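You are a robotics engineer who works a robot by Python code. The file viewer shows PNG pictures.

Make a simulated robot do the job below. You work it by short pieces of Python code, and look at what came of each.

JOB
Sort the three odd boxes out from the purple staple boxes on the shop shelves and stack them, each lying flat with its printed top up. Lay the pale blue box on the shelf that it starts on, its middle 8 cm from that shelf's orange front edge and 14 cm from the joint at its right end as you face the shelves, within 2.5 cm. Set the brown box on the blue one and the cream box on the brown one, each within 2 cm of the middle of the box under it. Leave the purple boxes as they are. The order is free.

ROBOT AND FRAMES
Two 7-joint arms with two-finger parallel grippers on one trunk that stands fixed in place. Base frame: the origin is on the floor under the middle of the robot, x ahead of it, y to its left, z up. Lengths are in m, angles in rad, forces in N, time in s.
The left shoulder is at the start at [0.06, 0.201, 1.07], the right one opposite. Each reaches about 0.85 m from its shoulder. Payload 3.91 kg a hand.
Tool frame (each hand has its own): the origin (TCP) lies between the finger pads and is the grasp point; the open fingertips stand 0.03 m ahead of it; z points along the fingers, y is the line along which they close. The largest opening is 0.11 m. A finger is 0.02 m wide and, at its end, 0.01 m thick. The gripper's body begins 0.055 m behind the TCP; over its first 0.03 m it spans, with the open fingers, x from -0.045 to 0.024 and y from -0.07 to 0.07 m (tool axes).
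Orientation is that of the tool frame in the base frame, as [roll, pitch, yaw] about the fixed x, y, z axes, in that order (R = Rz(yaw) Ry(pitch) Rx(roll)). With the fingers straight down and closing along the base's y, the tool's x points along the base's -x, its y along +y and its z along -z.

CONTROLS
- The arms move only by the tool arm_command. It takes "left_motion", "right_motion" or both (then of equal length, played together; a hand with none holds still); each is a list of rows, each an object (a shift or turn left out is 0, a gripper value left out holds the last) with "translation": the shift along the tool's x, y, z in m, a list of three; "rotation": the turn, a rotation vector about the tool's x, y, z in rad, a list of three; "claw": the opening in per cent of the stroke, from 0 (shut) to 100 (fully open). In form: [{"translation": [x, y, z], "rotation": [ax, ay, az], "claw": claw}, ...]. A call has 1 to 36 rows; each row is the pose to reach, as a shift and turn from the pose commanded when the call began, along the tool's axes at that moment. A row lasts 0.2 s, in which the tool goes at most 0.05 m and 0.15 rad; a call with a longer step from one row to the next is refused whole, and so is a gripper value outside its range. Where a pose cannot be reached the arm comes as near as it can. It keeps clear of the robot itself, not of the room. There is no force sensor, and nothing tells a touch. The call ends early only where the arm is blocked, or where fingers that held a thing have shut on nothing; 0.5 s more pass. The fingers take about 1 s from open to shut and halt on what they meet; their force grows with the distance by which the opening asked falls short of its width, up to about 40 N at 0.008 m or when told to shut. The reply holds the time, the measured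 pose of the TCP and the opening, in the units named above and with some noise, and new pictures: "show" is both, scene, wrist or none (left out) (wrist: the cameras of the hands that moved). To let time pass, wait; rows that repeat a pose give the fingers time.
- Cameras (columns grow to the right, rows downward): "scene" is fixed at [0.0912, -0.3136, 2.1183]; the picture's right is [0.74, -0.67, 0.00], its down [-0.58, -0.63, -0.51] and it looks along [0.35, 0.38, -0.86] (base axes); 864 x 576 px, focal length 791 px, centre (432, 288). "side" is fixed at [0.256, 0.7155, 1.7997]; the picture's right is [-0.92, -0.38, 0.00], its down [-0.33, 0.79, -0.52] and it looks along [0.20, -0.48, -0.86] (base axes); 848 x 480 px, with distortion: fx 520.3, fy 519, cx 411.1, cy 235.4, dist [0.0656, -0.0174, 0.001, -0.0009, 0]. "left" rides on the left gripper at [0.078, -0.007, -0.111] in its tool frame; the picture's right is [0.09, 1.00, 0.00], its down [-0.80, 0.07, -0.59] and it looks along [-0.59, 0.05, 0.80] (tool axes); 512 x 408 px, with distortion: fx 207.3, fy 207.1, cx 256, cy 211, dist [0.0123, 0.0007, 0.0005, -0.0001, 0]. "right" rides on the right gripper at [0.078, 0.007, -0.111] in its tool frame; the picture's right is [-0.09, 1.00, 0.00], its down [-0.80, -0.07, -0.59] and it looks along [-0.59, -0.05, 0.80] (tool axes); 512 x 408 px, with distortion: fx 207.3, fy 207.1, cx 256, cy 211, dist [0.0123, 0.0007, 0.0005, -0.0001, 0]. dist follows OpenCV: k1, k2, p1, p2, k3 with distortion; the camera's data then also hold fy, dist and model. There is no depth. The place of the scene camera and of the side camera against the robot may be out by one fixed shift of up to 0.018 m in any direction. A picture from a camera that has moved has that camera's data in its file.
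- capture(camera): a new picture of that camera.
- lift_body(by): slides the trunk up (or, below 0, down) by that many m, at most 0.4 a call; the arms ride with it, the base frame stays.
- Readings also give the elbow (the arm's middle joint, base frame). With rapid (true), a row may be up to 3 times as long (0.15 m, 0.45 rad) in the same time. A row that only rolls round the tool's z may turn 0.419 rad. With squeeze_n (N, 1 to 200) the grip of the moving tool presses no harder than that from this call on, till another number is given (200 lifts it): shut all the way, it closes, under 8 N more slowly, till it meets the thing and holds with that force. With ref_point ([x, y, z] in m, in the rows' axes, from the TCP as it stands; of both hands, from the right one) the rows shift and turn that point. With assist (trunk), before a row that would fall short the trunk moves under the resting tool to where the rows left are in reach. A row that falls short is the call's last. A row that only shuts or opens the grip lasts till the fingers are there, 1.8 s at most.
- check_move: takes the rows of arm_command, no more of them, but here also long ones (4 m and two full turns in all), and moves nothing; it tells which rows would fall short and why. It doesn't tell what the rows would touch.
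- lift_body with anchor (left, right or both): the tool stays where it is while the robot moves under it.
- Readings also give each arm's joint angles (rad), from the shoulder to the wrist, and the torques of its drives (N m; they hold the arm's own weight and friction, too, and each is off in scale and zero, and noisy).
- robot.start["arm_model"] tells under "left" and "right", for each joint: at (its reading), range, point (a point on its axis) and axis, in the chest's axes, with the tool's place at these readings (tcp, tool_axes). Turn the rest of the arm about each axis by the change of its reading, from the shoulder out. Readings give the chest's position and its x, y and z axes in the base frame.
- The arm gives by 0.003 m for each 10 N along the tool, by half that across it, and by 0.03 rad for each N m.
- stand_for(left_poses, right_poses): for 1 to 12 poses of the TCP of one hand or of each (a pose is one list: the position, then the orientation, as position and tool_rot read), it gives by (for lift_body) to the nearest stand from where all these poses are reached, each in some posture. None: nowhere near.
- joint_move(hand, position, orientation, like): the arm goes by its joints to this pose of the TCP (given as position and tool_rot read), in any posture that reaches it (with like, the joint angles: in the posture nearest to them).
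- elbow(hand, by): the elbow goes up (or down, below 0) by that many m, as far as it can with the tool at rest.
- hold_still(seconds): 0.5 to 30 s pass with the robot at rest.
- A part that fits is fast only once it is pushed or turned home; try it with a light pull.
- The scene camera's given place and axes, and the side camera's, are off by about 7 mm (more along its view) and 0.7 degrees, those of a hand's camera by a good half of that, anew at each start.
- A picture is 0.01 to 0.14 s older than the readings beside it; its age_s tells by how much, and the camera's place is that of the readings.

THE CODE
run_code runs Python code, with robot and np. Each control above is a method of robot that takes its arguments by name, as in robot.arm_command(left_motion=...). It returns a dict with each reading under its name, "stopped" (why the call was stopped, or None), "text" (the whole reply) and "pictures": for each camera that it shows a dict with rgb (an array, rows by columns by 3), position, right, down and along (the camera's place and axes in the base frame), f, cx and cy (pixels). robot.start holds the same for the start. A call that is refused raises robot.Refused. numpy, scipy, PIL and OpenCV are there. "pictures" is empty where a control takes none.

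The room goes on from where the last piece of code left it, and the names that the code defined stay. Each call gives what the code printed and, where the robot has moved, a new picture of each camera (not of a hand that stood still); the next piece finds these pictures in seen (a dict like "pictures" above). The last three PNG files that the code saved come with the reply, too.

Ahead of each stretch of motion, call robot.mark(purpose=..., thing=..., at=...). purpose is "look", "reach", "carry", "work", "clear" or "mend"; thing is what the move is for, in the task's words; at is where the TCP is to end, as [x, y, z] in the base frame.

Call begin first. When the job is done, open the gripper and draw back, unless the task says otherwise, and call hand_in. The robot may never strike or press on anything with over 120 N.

Request:
begin()

```text
The code runs in /workdir/runs/start0.
t: 0.0
left_position: [0.3609, 0.1097, 1.2521]
left_tool_rot: [3.141, -0.001, -3.141]
left_width: 0.1098
left_joint angles: [-0.724, 0.178, -0.112, 1.393, -0.271, 1.77, 0.585]
left_joint torques: [-2.53, -4.58, 1.73, -6.53, 0.0, 0.01, 0.04]
left_elbow: [0.1071, 0.2771, 1.3967]
right_position: [0.348, -0.1484, 1.2373]
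right_tool_rot: [3.14, -0.002, -3.141]
right_width: 0.11
right_joint angles: [-0.098, 0.084, 0.501, 1.517, -0.332, 1.745, 0.576]
right_joint torques: [-2.01, -5.98, 1.48, -6.02, 0.0, 0.06, 0.01]
right_elbow: [0.089, -0.3148, 1.3863]
trunk travel left (down, up): [-0.514, 0.076]
chest position: [0.0016, 0.0008, 1.0707]
chest axes: [[1.0, -0.0002, -0.0012], [0.0002, 1.0, 0.0001], [0.0012, -0.0001, 1.0]]
at 0 s; pictures: scene, right, left, side
```

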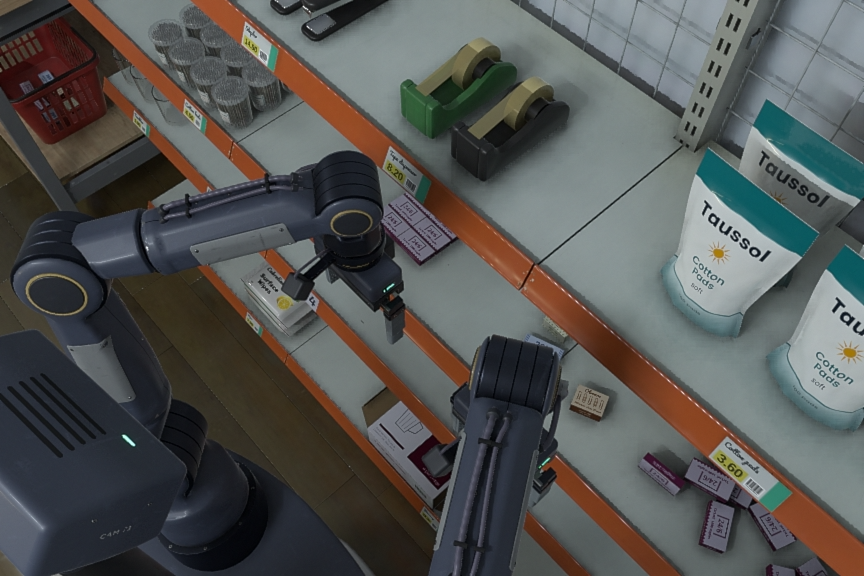

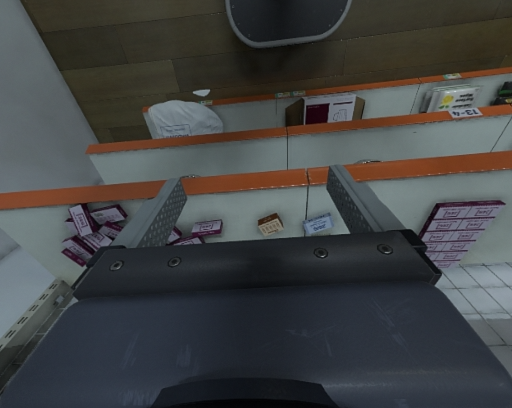

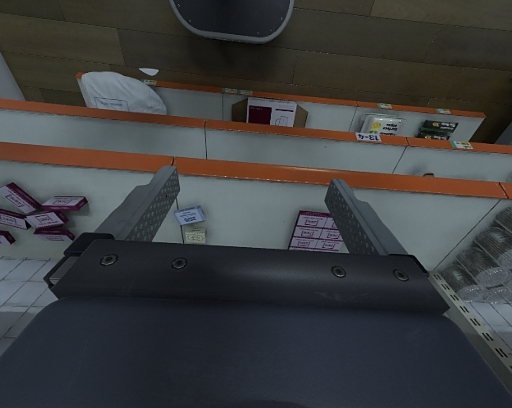

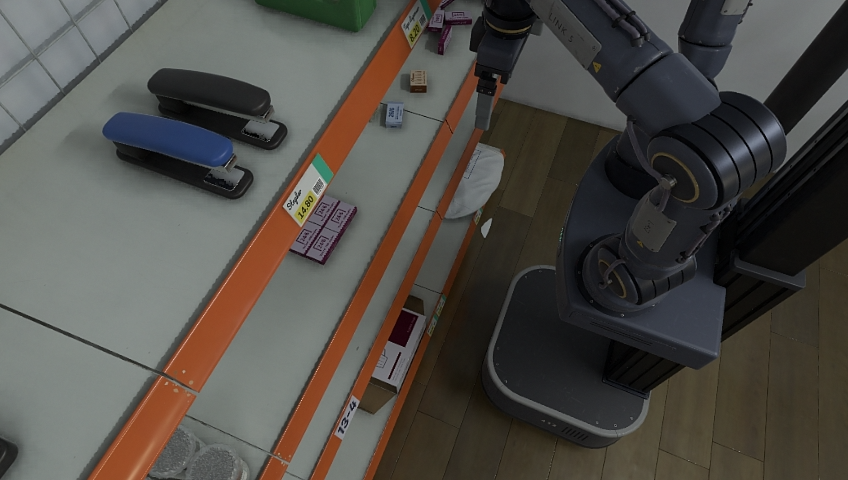

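```python
import cv2, json
from PIL import Image
S=robot.start
print(S.keys())
for k,p in S['pictures'].items():
    print(k,{a:(b if a!='rgb' else b.shape) for a,b in p.items()})
print(S['arm_model'])
def crop(p,box,sc,name):
    im=Image.fromarray(p['rgb']).crop(box); im=im.resize((im.width*sc,im.height*sc),Image.LANCZOS); im.save(name)
P0=S['pictures']
crop(P0['scene'],(480,250,700,450),5,'a.png')
crop(P0['left'],(130,140,330,270),6,'b.png')
crop(P0['right'],(180,150,380,270),6,'c.png')
```

```text
dict_keys(['stopped', 'text', 't', 'left_position', 'left_tool_rot', 'left_width', 'left_joint angles', 'left_joint torques', 'left_elbow', 'right_position', 'right_tool_rot', 'right_width', 'right_joint angles', 'right_joint torques', 'right_elbow', 'trunk travel left (down, up)', 'chest position', 'chest axes', 'pictures', 'arm_model'])
scene {'position': array([ 0.0912, -0.3136,  2.1183]), 'right': array([ 0.7385, -0.6743,  0.    ]), 'down': array([-0.5784, -0.6335, -0.5139]), 'along': array([ 0.3465,  0.3795, -0.8578]), 'f': 791.3, 'cx': 432.0, 'cy': 288.0, 'age_s': 0.064, 'rgb': (576, 864, 3)}
right {'position': array([ 0.2694, -0.1383,  1.3482]), 'right': array([ 8.830e-02,  9.961e-01, -7.000e-04]), 'down': array([ 0.8011, -0.0706,  0.5944]), 'along': array([ 0.5921, -0.0531, -0.8041]), 'f': 207.3, 'cx': 256.0, 'cy': 211.0, 'fy': 207.1, 'dist': array([ 0.0123,  0.0007,  0.0005, -0.0001,  0.    ]), 'model': 'radial', 'age_s': 0.047, 'rgb': (408, 512, 3)}
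left {'position': array([0.2837, 0.1034, 1.3633]), 'right': array([-0.0875,  0.9962, -0.0012]), 'down': array([0.8017, 0.0711, 0.5935]), 'along': array([ 0.5913,  0.0509, -0.8048]), 'f': 207.3, 'cx': 256.0, 'cy': 211.0, 'fy': 207.1, 'dist': array([ 0.0123,  0.0007,  0.0005, -0.0001,  0.    ]), 'model': 'radial', 'age_s': 0.045, 'rgb': (408, 512, 3)}
side {'position': array([0.256 , 0.7155, 1.7997]), 'right': array([-0.9238, -0.3829,  0.    ]), 'down': array([-0.3277,  0.7905, -0.5174]), 'along': array([ 0.1981, -0.4779, -0.8558]), 'f': 520.3, 'cx': 411.1, 'cy': 235.4, 'fy': 519.0, 'dist': array([ 0.0656, -0.0174,  0.001 , -0.0009,  0.    ]), 'model': 'radial', 'age_s': 0.112, 'rgb': (480, 848, 3)}
{'left': {'at': [-0.72431, 0.17802, -0.11257, 1.39347, -0.27018, 1.76994, 0.58416], 'range': [[-2.25147, 2.25147], [-1.46608, 2.05949], [-2.56563, 2.56563], [0.03491, 2.6529], [-2.86234, 2.86234], [-2.00713, 2.00713], [-3.00197, 3.00197]], 'point': [[0.0589, 0.1463, -0.1509], [0.0587, 0.2015, 0.0003], [0.0721, 0.2246, 0.0981], [0.1032, 0.2784, 0.3264], [0.1848, 0.2244, 0.3463], [0.3582, 0.1097, 0.3885], [0.3583, 0.1097, 0.3185]], 'axis': [[-0.0011, 0.343, 0.9393], [0.6629, 0.7035, -0.2561], [-0.1314, -0.2274, -0.9649], [0.576, 0.7747, -0.2611], [-0.8174, 0.5407, -0.199], [0.5516, 0.8341, 0.0005], [-0.0012, 0.0002, 1.0]], 'slides': [False, False, False, False, False, False, False], 'tcp': [0.3584, 0.1097, 0.1835], 'tool_axes': [[-1.0, 0.0002, -0.0012], [0.0002, 1.0, -0.0002], [0.0012, -0.0002, -1.0]]}, 'right': {'at': [-0.09791, 0.08447, 0.50108, 1.51634, -0.33196, 1.7462, 0.57578], 'range': [[-2.25147, 2.25147], [-1.46608, 2.05949], [-2.56563, 2.56563], [0.03491, 2.6529], [-2.86234, 2.86234], [-2.00713, 2.00713], [-3.00197, 3.00197]], 'point': [[0.0589, -0.1461, -0.1509], [0.0587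, -0.2013, 0.0003], [0.0672, -0.2351, 0.0955], [0.0868, -0.3141, 0.3177], [0.1692, -0.2606, 0.3352], [0.3445, -0.1469, 0.3724], [0.3445, -0.1469, 0.3024]], 'axis': [[0.0011, 0.3428, -0.9394], [-0.0982, 0.9349, 0.341], [0.0829, -0.3338, 0.939], [-0.5626, 0.7621, 0.3206], [0.8259, 0.5359, 0.1755], [-0.5443, 0.8389, -0.0003], [0.001, 0.0003, -1.0]], 'slides': [False, False, False, False, False, False, False], 'tcp': [0.3447, -0.1468, 0.1674], 'tool_axes': [[-1.0, 0.0003, -0.001], [0.0003, 1.0, 0.0003], [0.001, 0.0003, -1.0]]}}
at 0 s; pictures: a.png, b.png, c.png
```

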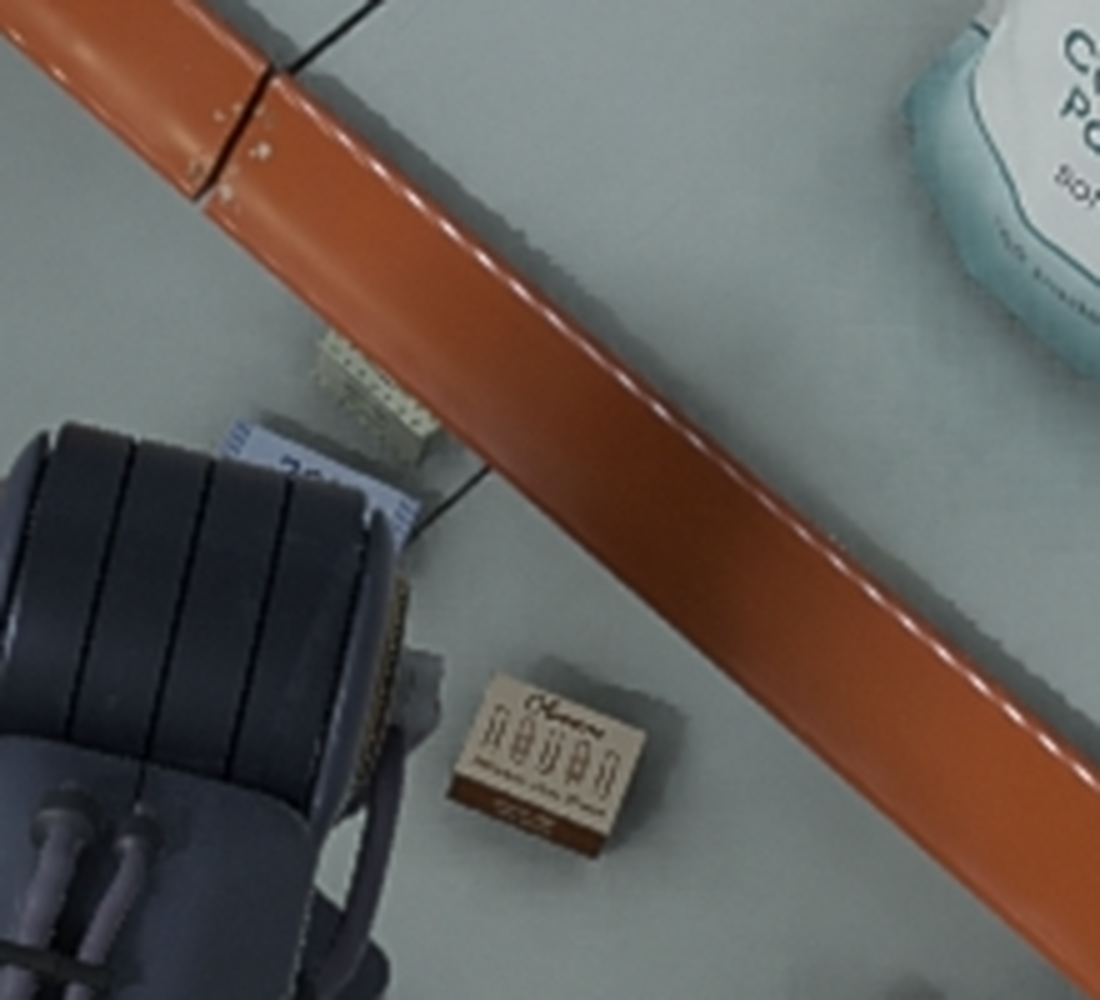

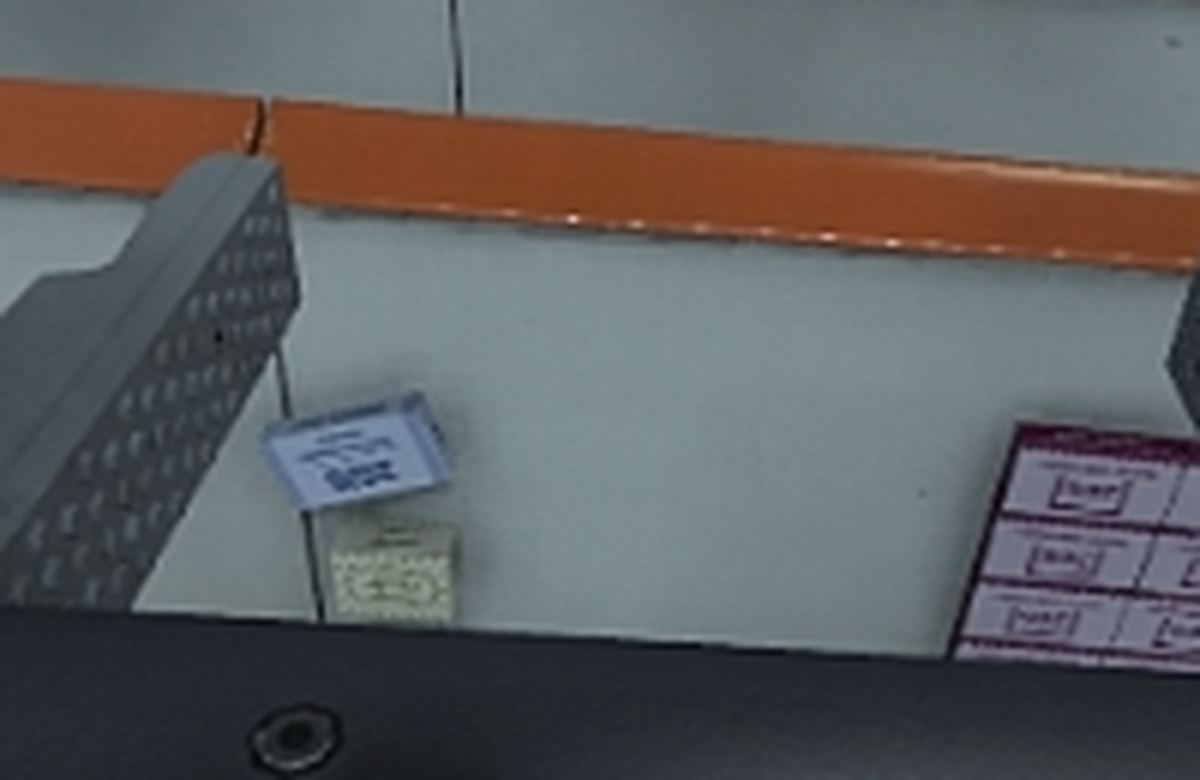

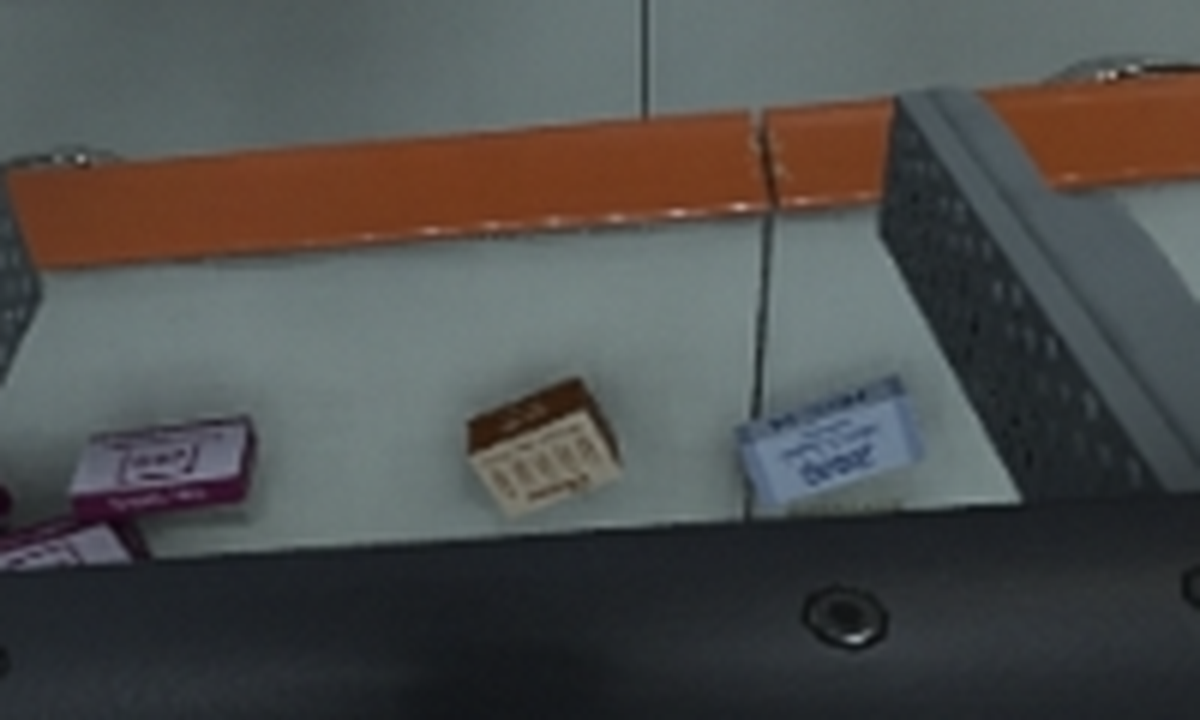

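```python
from scipy.spatial.transform import Rotation as Rot
from scipy.optimize import least_squares
from PIL import ImageDraw
def K(p): return np.array([[p['f'],0,p['cx']],[0,p.get('fy',p['f']),p['cy']],[0,0,1.]])
def D(p): return np.array(p.get('dist',np.zeros(5)),float)
def RC(p): return np.array([p['right'],p['down'],p['along']])
def ray(p,uv):
    n=cv2.undistortPoints(np.array([[uv]],float),K(p),D(p))[0,0]
    d=RC(p).T@np.array([n[0],n[1],1]); return np.array(p['position']),d/np.linalg.norm(d)
def proj(p,X):
    X=np.atleast_2d(np.array(X,float)); Xc=(X-p['position'])@RC(p).T
    return cv2.projectPoints(Xc,np.zeros(3),np.zeros(3),K(p),D(p))[0][:,0]
def onz(p,uv,z):
    o,d=ray(p,uv); return o+d*(z-o[2])/d[2]
def tri(obs):
    A=np.zeros((3,3));b=np.zeros(3)
    for p,uv in obs:
        o,d=ray(p,uv); M=np.eye(3)-np.outer(d,d);A+=M;b+=M@o
    X=np.linalg.solve(A,b)
    return X,[np.round(proj(p,X)[0]-uv,1) for p,uv in obs]
def avg(cam,n=6):
    ps=[robot.capture(camera=cam)['pictures'][cam] for i in range(n)]
    p=dict(ps[0]); p['rgb']=np.mean([q['rgb'].astype(float) for q in ps],0).round().astype(np.uint8)
    for k in ['position','right','down','along']: p[k]=np.mean([q[k] for q in ps],0)
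    return p
def grid(p,box,sc,name,step=10,gain=1.4,pts=None,lines=None):
    a=np.clip(p['rgb'].astype(float)*gain,0,255).astype(np.uint8)
    im=Image.fromarray(a).crop(box); im=im.resize((im.width*sc,im.height*sc),Image.BICUBIC)
    d=ImageDraw.Draw(im)
    f=lambda u,v:((u-box[0]+.5)*sc,(v-box[1]+.5)*sc)
    for u in range((box[0]//step+1)*step,box[2],step):
        x,_=f(u,0); d.line([(x,0),(x,8)],fill='yellow'); d.text((x+2,8),str(u),fill='yellow')
    for v in range((box[1]//step+1)*step,box[3],step):
        _,y=f(0,v); d.line([(0,y),(8,y)],fill='yellow'); d.text((10,y-5),str(v),fill='yellow')
    if pts is not None:
        for u,v in proj(p,pts):
            x,y=f(u,v); d.ellipse([x-3,y-3,x+3,y+3],outline='red')
    if lines is not None:
        for a_,b_ in lines:
            q=proj(p,np.linspace(a_,b_,12)); d.line([f(*w) for w in q],fill='lime')
    im.save(name)
A0={c:avg(c) for c in ['scene','side','left','right']}
np.set_printoptions(precision=4,suppress=True)
grid(A0['side'],(360,50,480,150),9,'a.png')
grid(A0['left'],(150,145,230,255),9,'b.png')
grid(A0['right'],(245,160,345,245),10,'c.png')
```

```text
at 0 s; pictures: a.png, b.png, c.png
```

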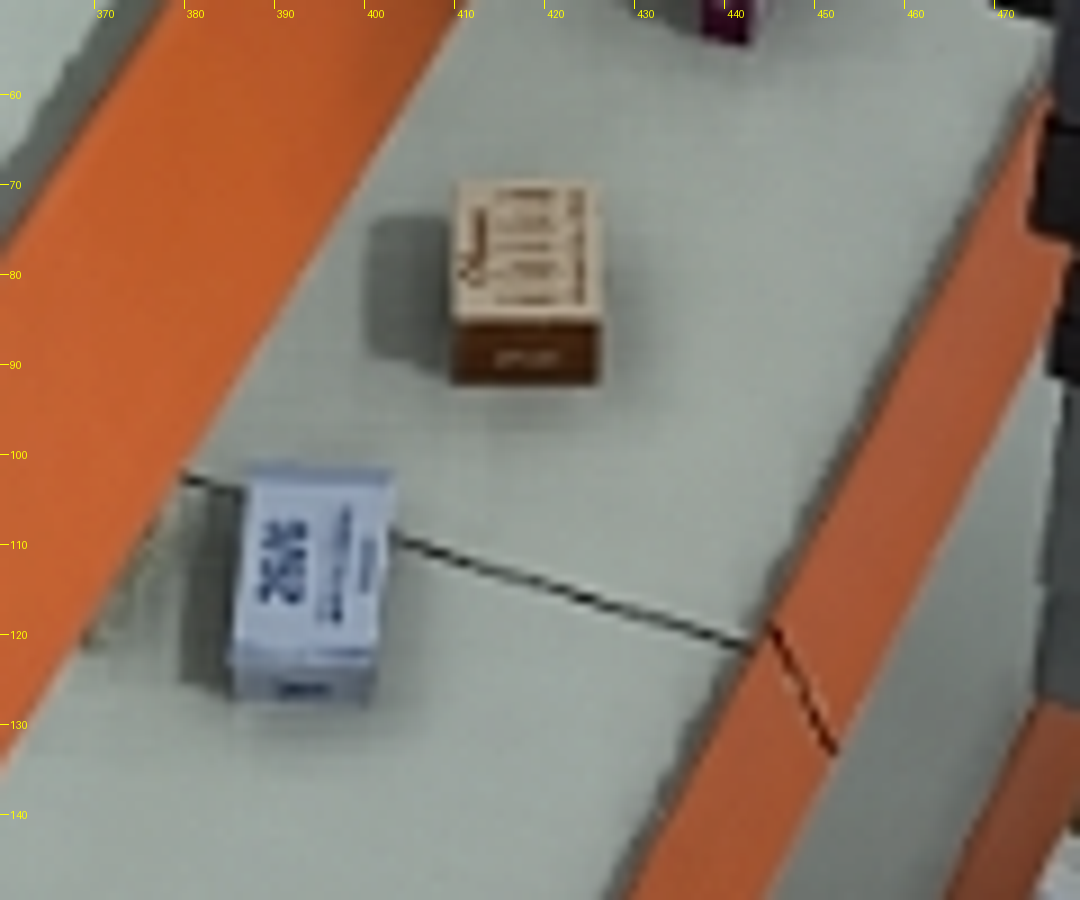

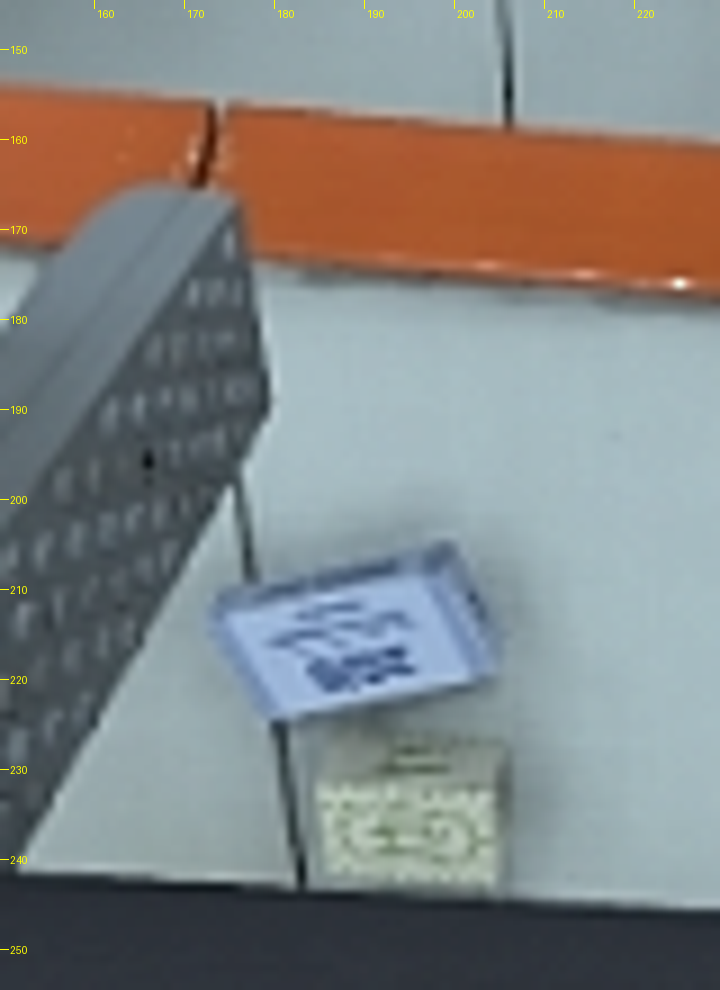

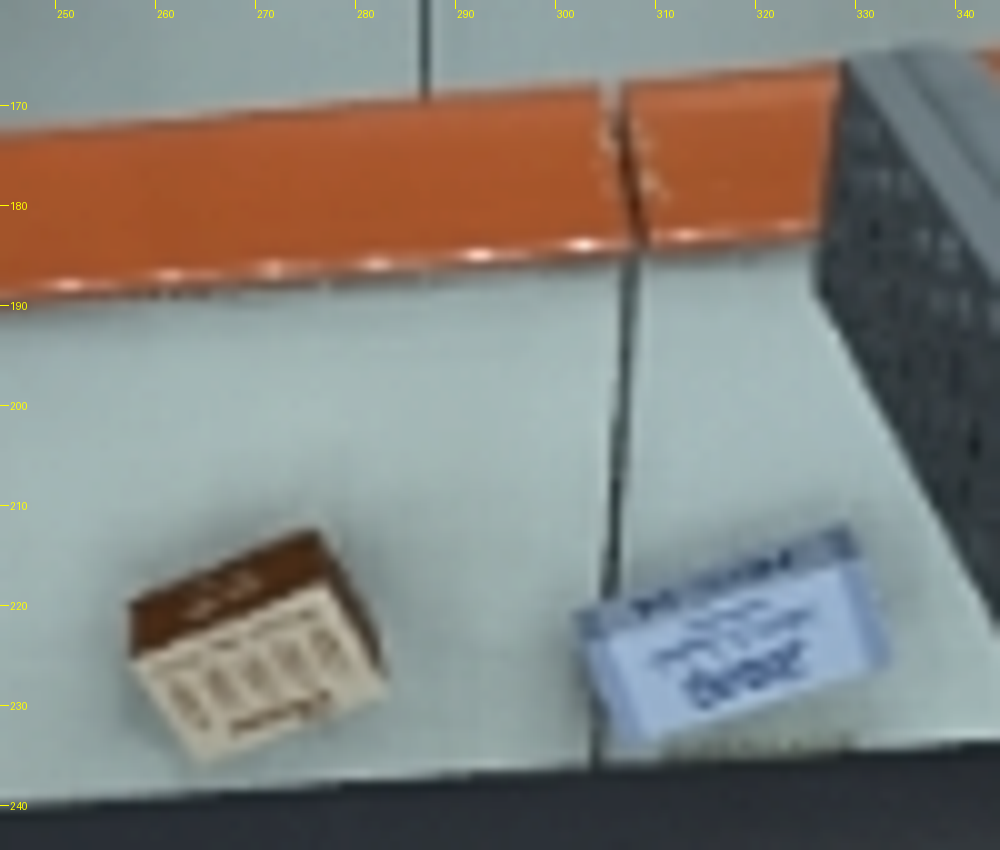

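```python
sc,sd,L,R=[A0[c] for c in ['scene','side','left','right']]
grid(sc,(505,250,625,430),6,'a.png')
grid(sd,(140,350,340,480),6,'b.png')
grid(sc,(150,60,350,230),6,'c.png')
pts={
'blue top front right':[(L,(172.8,213.2)),(R,(302.5,223.7)),(sd,(403.5,101.8))],
'blue top front left':[(L,(197.3,207.3)),(R,(330.5,214.8)),(sd,(401.7,122.6))],
'blue top back left':[(L,(204.3,219.8)),(R,(333.3,226)),(sd,(385.2,122.7)),(sc,(528,333.5))],
'blue top back right':[(L,(179.8,224.8)),(R,(306.7,234.8)),(sd,(387.3,101.3)),(sc,(564,349.7))],
'brown top fr':[(R,(257.6,225.4)),(sd,(426.2,69.7)),(sc,(601.3,416.7))],
'brown top fl':[(R,(277.2,217.6)),(sd,(426.5,84.9)),(sc,(570.5,403))],
'brown top bl':[(R,(283.3,228.5)),(sd,(409.7,84.9)),(sc,(579,384))],
'brown top br':[(R,(264.4,236)),(sd,(410.3,69.5)),(sc,(609,396.5))],
'brown bot fl':[(R,(276,212.2)),(sd,(426,92.3)),(sc,(569,408.8))],
'joint lip top':[(R,(308.5,184)),(sd,(445.2,118.8))],
'joint lip bottom':[(R,(306.2,168)),(sd,(452.5,133.3)),(L,(173.6,156))],
}
for k,o in pts.items(): print(k,*tri(o))
for k,o in pts.items():
    o=[q for q in o if q[0] is L or q[0] is R]
    if len(o)==2: print(k,*tri(o))
```

```text
blue top front right [ 0.593  -0.0602  0.9733] [array([ 2.6, -0.1]), array([-1.2,  0.4]), array([ 1. , -1.1])]
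blue top front left [ 0.5704 -0.0001  0.9757] [array([3. , 0.4]), array([-1.9,  0.6]), array([ 1.7, -0.9])]
blue top back left [0.6045 0.0152 0.978 ] [array([3.3, 0.5]), array([0.5, 1. ]), array([ 0.5, -1.4]), array([1.2, 4.4])]
blue top back right [ 0.6258 -0.0446  0.9785] [array([3.4, 0.7]), array([0.9, 0.6]), array([ 0.6, -1.8]), array([1.5, 4.7])]
brown top fr [ 0.5823 -0.1584  0.9836] [array([1.8, 0.9]), array([-0.4, -0.3]), array([0.5, 3.4])]
brown top fl [ 0.5634 -0.1124  0.9844] [array([2. , 1.2]), array([-0.5, -0.1]), array([0.5, 3.8])]
brown top bl [ 0.598  -0.0993  0.9831] [array([1.7, 1. ]), array([-0.4,  0. ]), array([0.7, 3.4])]
brown top br [ 0.6158 -0.1447  0.9844] [array([1.8, 0.7]), array([-0.6, -0.4]), array([0.6, 3.4])]
brown bot fl [ 0.5643 -0.1133  0.9621] [array([1.9, 0.9]), array([-0.4, -0.2]), array([0.7, 3.6])]
joint lip top [ 0.4918 -0.0486  0.9672] [array([-0.2,  0.9]), array([0.6, 0.6])]
joint lip bottom [ 0.4703 -0.0515  0.9332] [array([-1.8,  0.5]), array([ 2. , -1.1]), array([3.6, 1. ])]
blue top front right [ 0.5819 -0.0601  0.9867] [array([ 0.1, -0.4]), array([-0. ,  0.5])]
blue top front left [ 0.5569 -0.0022  0.992 ] [array([ 0. , -0.3]), array([-0. ,  0.4])]
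blue top back left [0.5943 0.01   0.9875] [array([ 0.1, -0.5]), array([0. , 0.5])]
blue top back right [ 0.6161 -0.0489  0.9871] [array([ 0. , -0.1]), array([-0. ,  0.2])]
joint lip bottom [ 0.4605 -0.0518  0.952 ] [array([-0. ,  0.1]), array([-0., -0.])]
at 0 s; pictures: a.png, b.png, c.png
```

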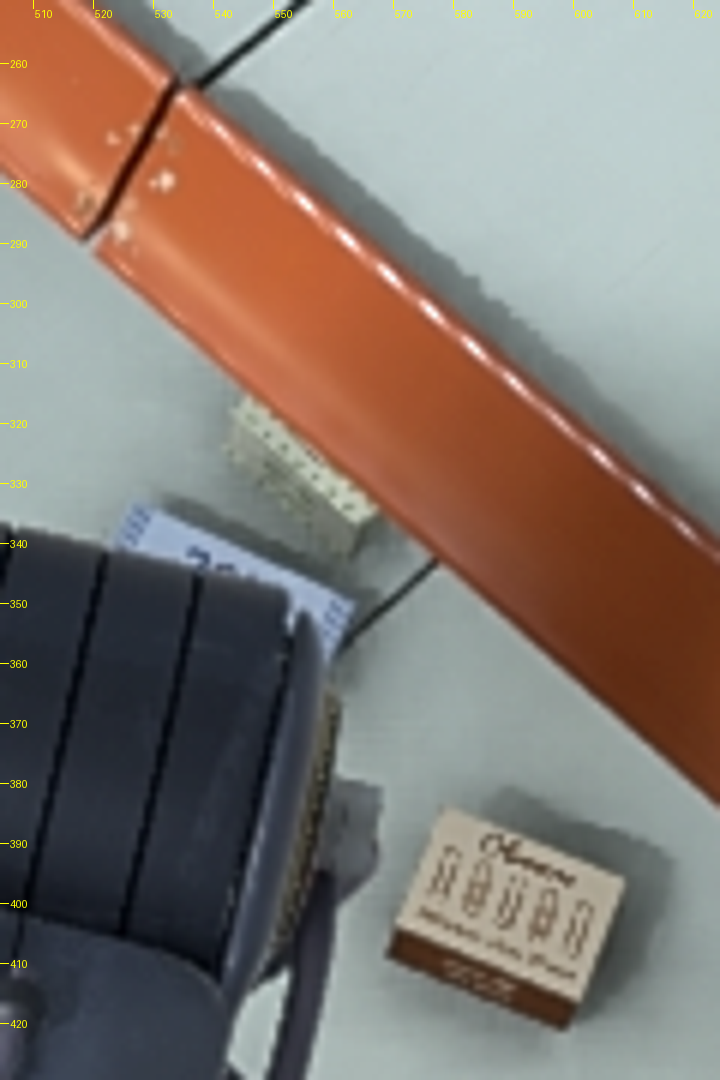

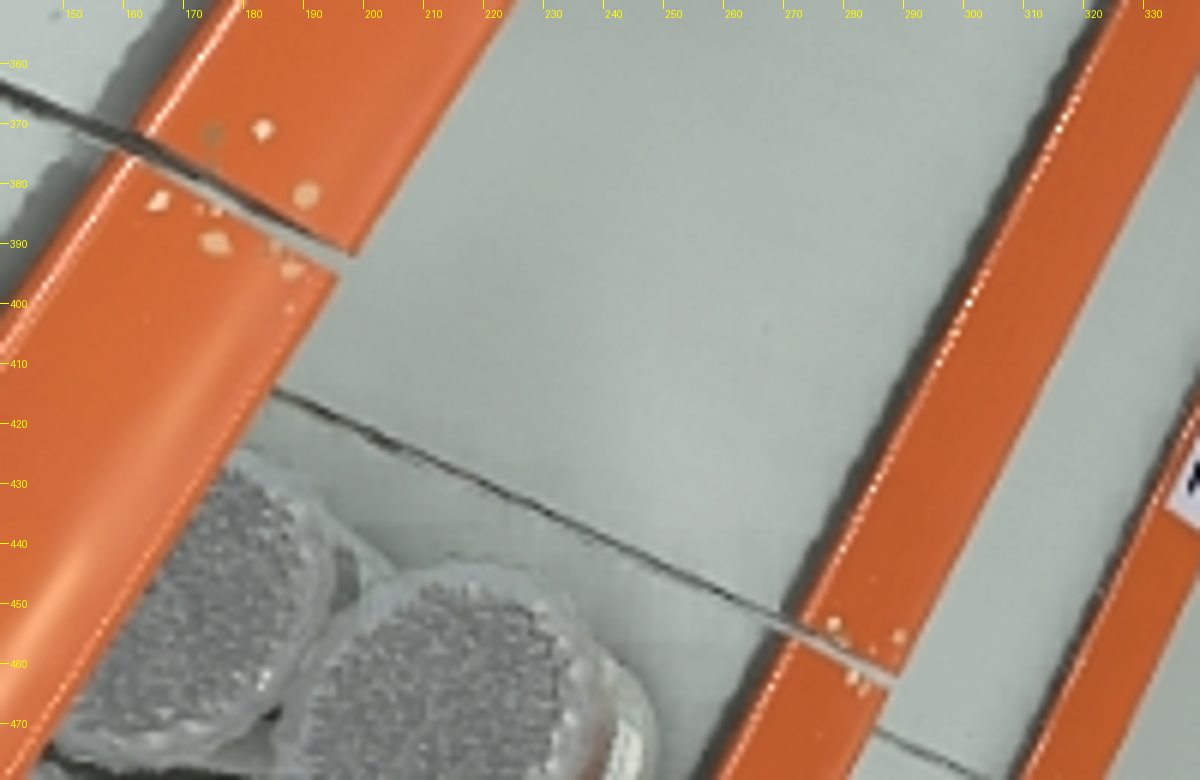

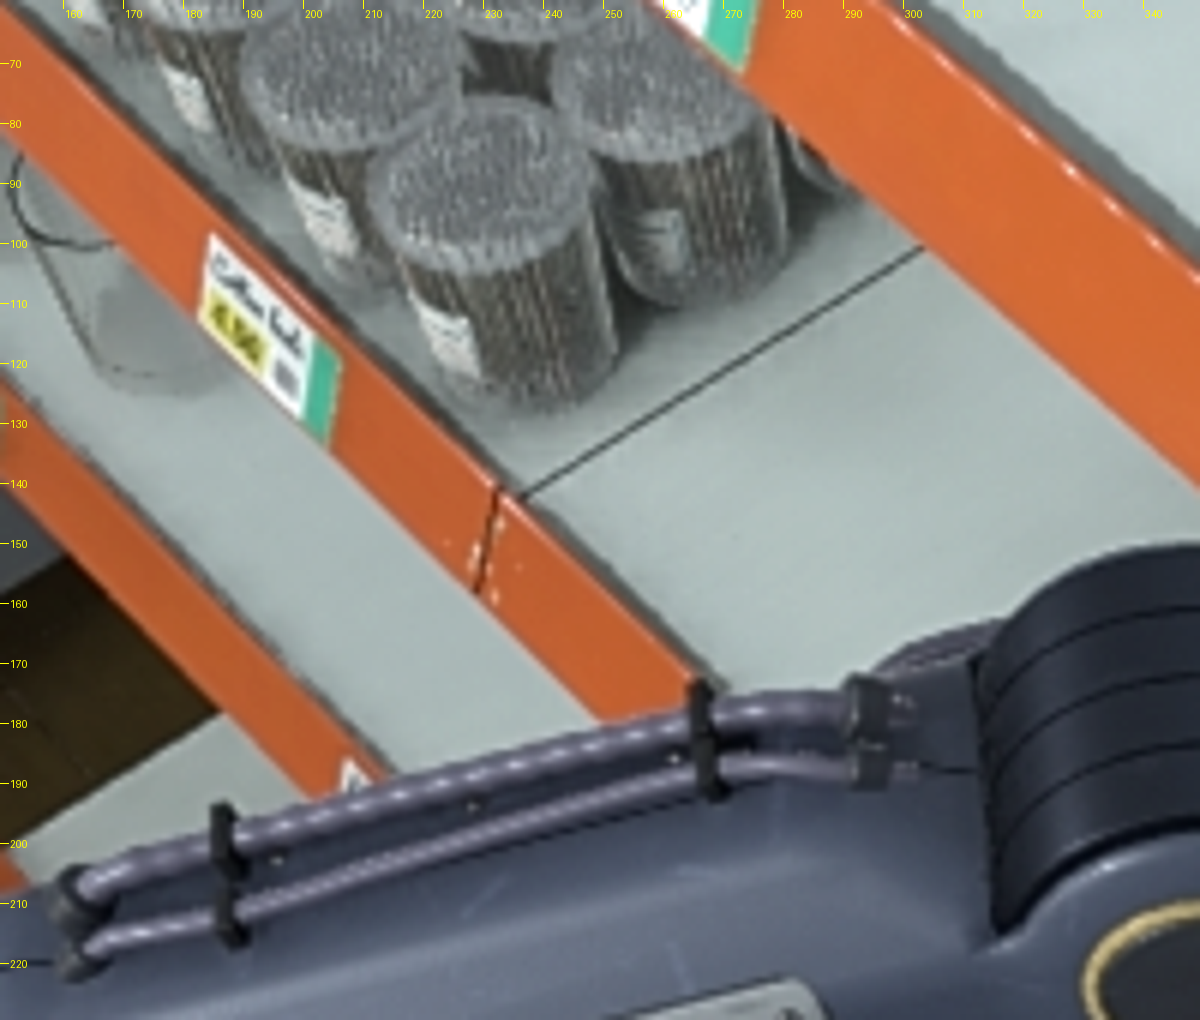

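```python
def TR(r,h): return np.array(r[h+'_position']),Rot.from_euler('xyz',r[h+'_tool_rot']).as_matrix()
def tips(r,h):
    p,Rm=TR(r,h); w=r[h+'_width']/2
    return np.array([p+Rm@np.array([x,s*w,0.03]) for s in(-1,1) for x in(-.01,.01)])
tl,tr=tips(S,'left'),tips(S,'right')
grid(L,(130,140,400,265),5,'a.png',pts=tl)
grid(R,(130,140,400,265),5,'b.png',pts=tr)
grid(sd,(440,30,560,150),8,'c.png',pts=np.vstack([tl,tr]),gain=2)
print(proj(L,tl),proj(R,tr),proj(sd,tl),proj(sc,tl),proj(sc,tr))
```

```text
[[184.7505 188.8759]
 [181.5133 165.0992]
 [322.0324 199.2085]
 [329.3722 177.0641]] [[186.2512 200.8831]
 [178.6063 179.0303]
 [322.9863 190.7143]
 [325.8321 167.1962]] [[503.4303  71.6134]
 [515.5826  74.9101]
 [481.2348 119.1022]
 [494.0419 122.8684]] [[399.0522 339.4685]
 [387.1251 348.9914]
 [344.3747 284.8628]
 [332.559  293.64  ]] [[537.9881 498.8846]
 [525.9482 510.5619]
 [472.0416 432.0888]
 [460.0448 442.7656]]
at 0 s; pictures: a.png, b.png, c.png
```

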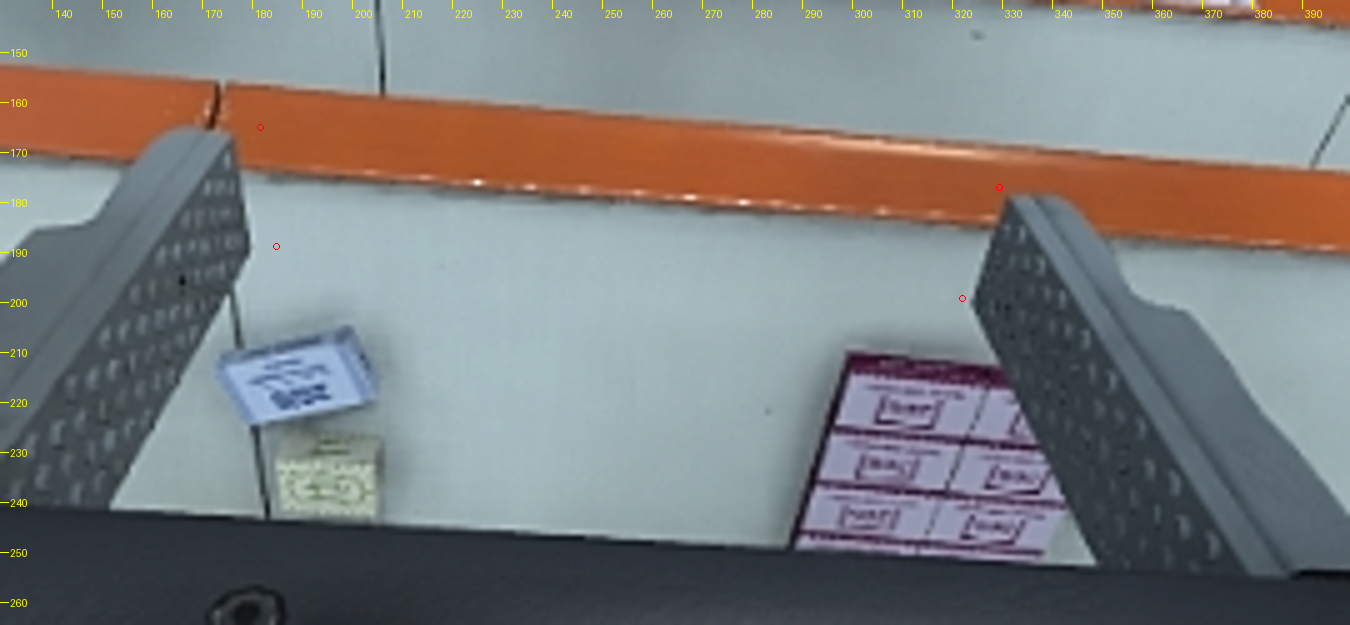

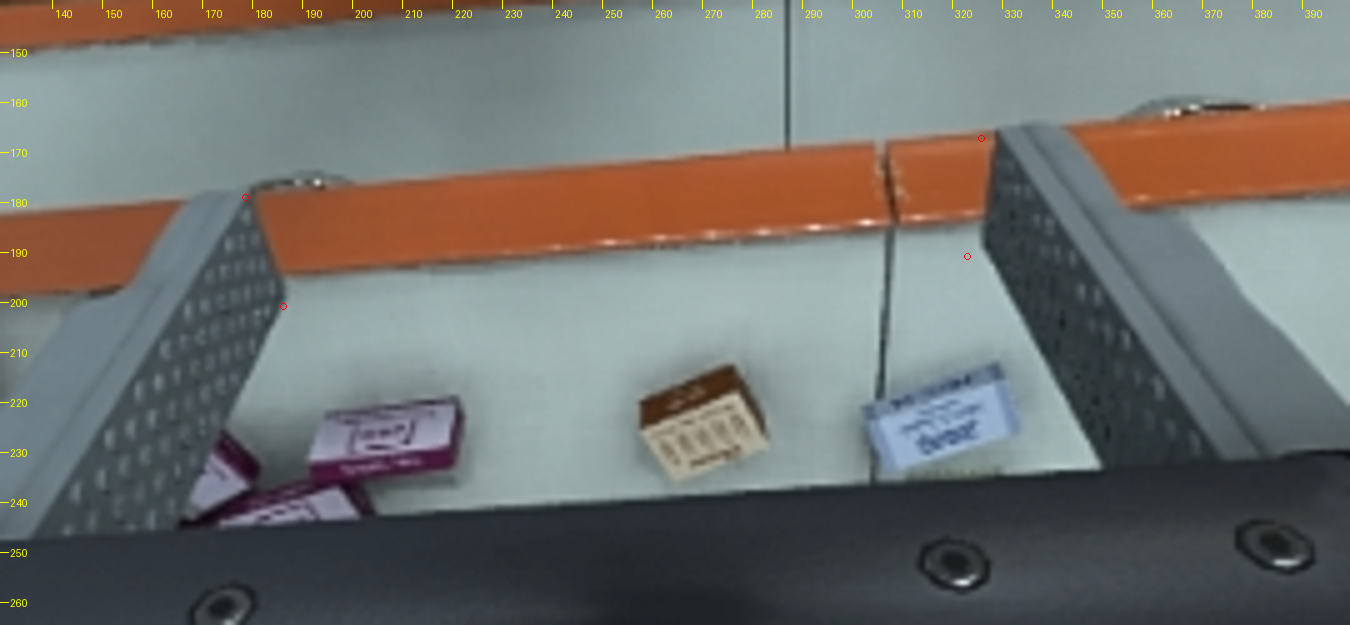

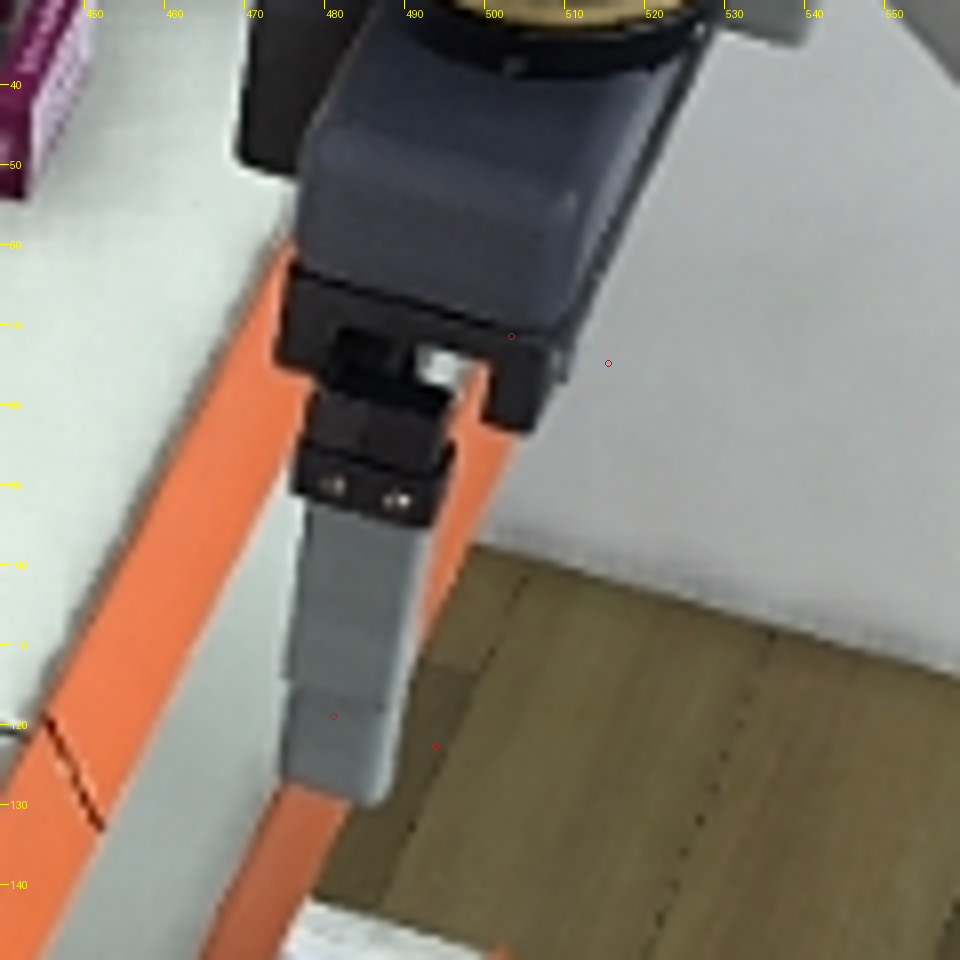

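```python
grid(sc,(360,135,480,355),5,'a.png',pts=tl,gain=1.8)
grid(sd,(270,145,370,275),8,'b.png')
grid(R,(400,90,512,280),6,'c.png')
```

```text
at 0 s; pictures: a.png, b.png, c.png
```

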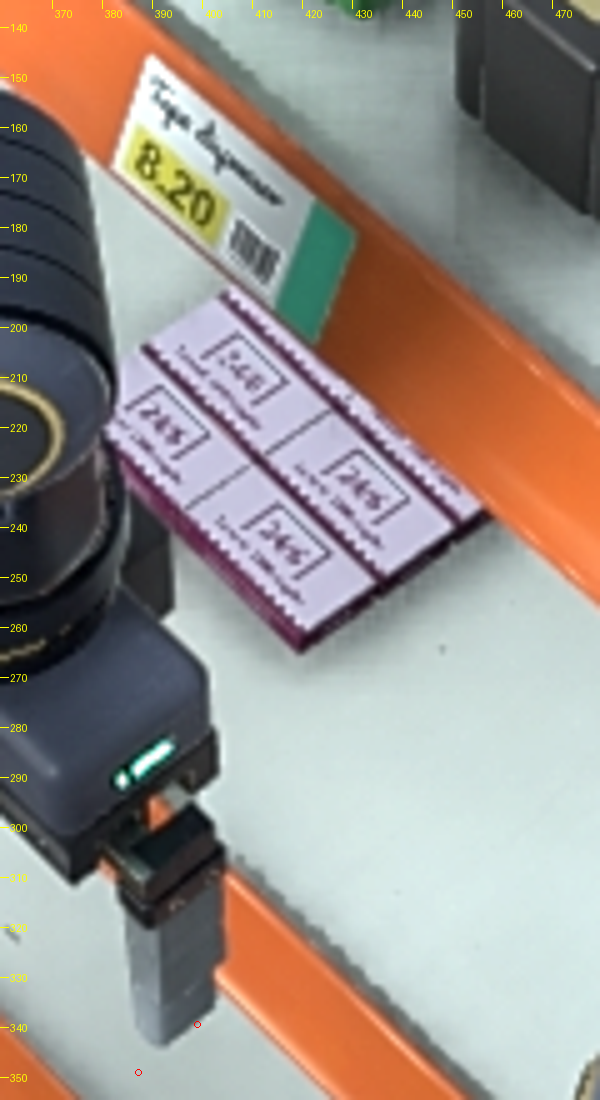

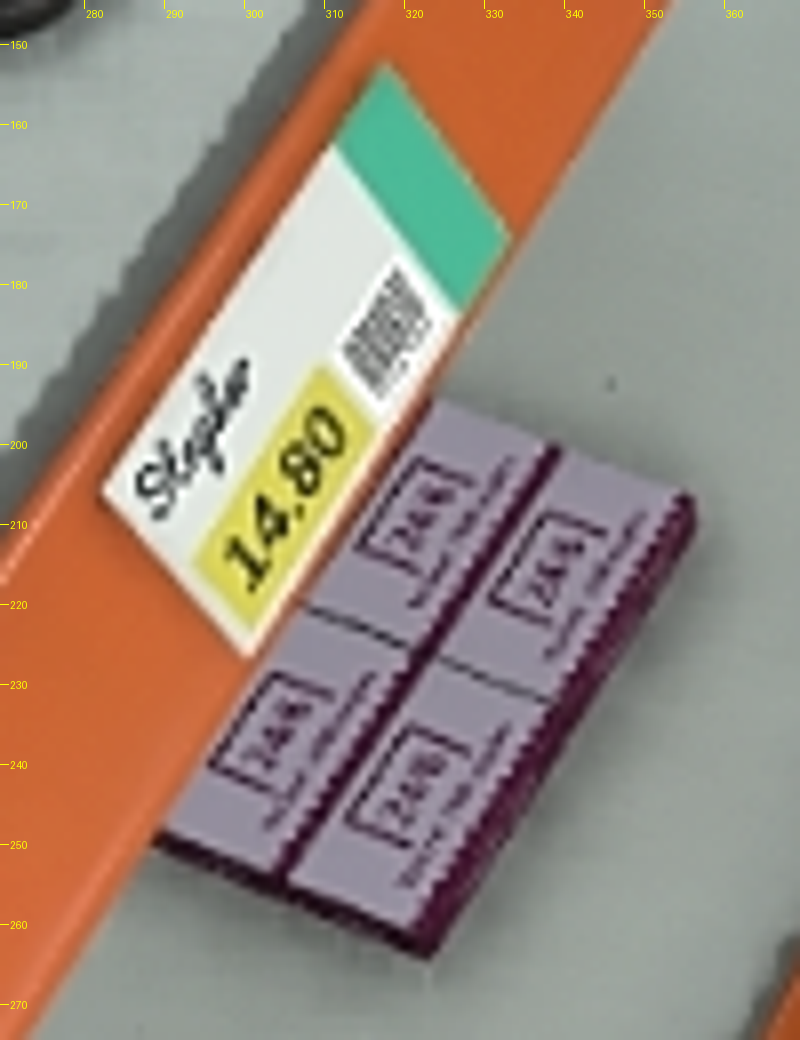

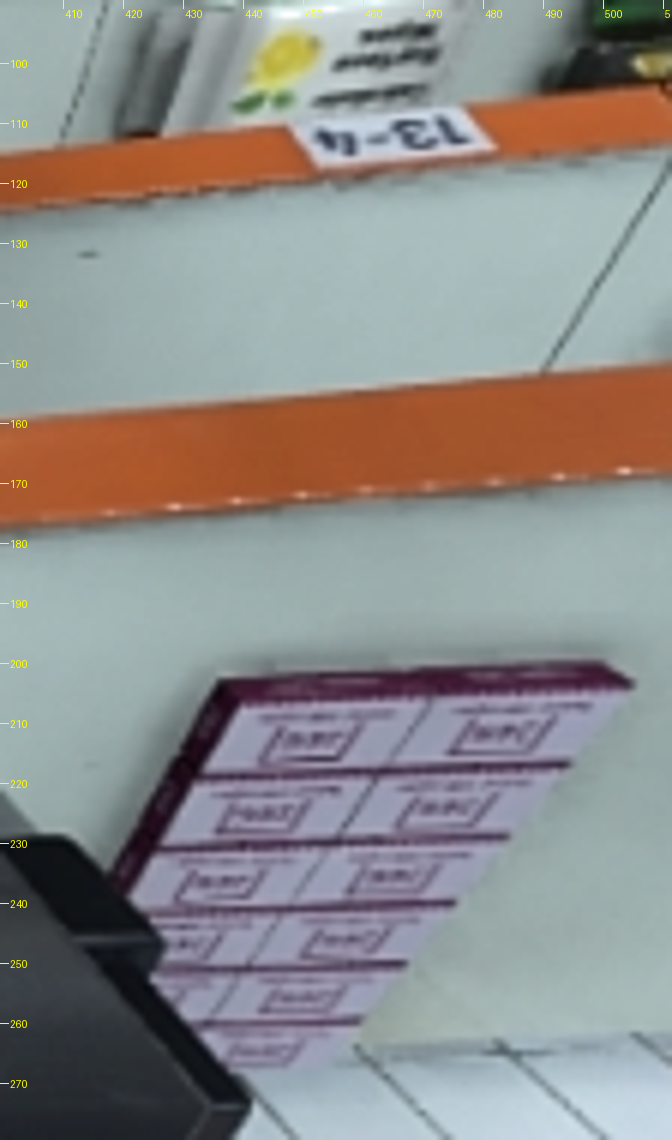

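```python
grid(sc,(225,0,305,90),9,'a.png')
grid(sd,(385,0,455,60),12,'b.png')
grid(L,(345,115,512,215),7,'c.png')
```

```text
at 0 s; pictures: a.png, b.png, c.png
```

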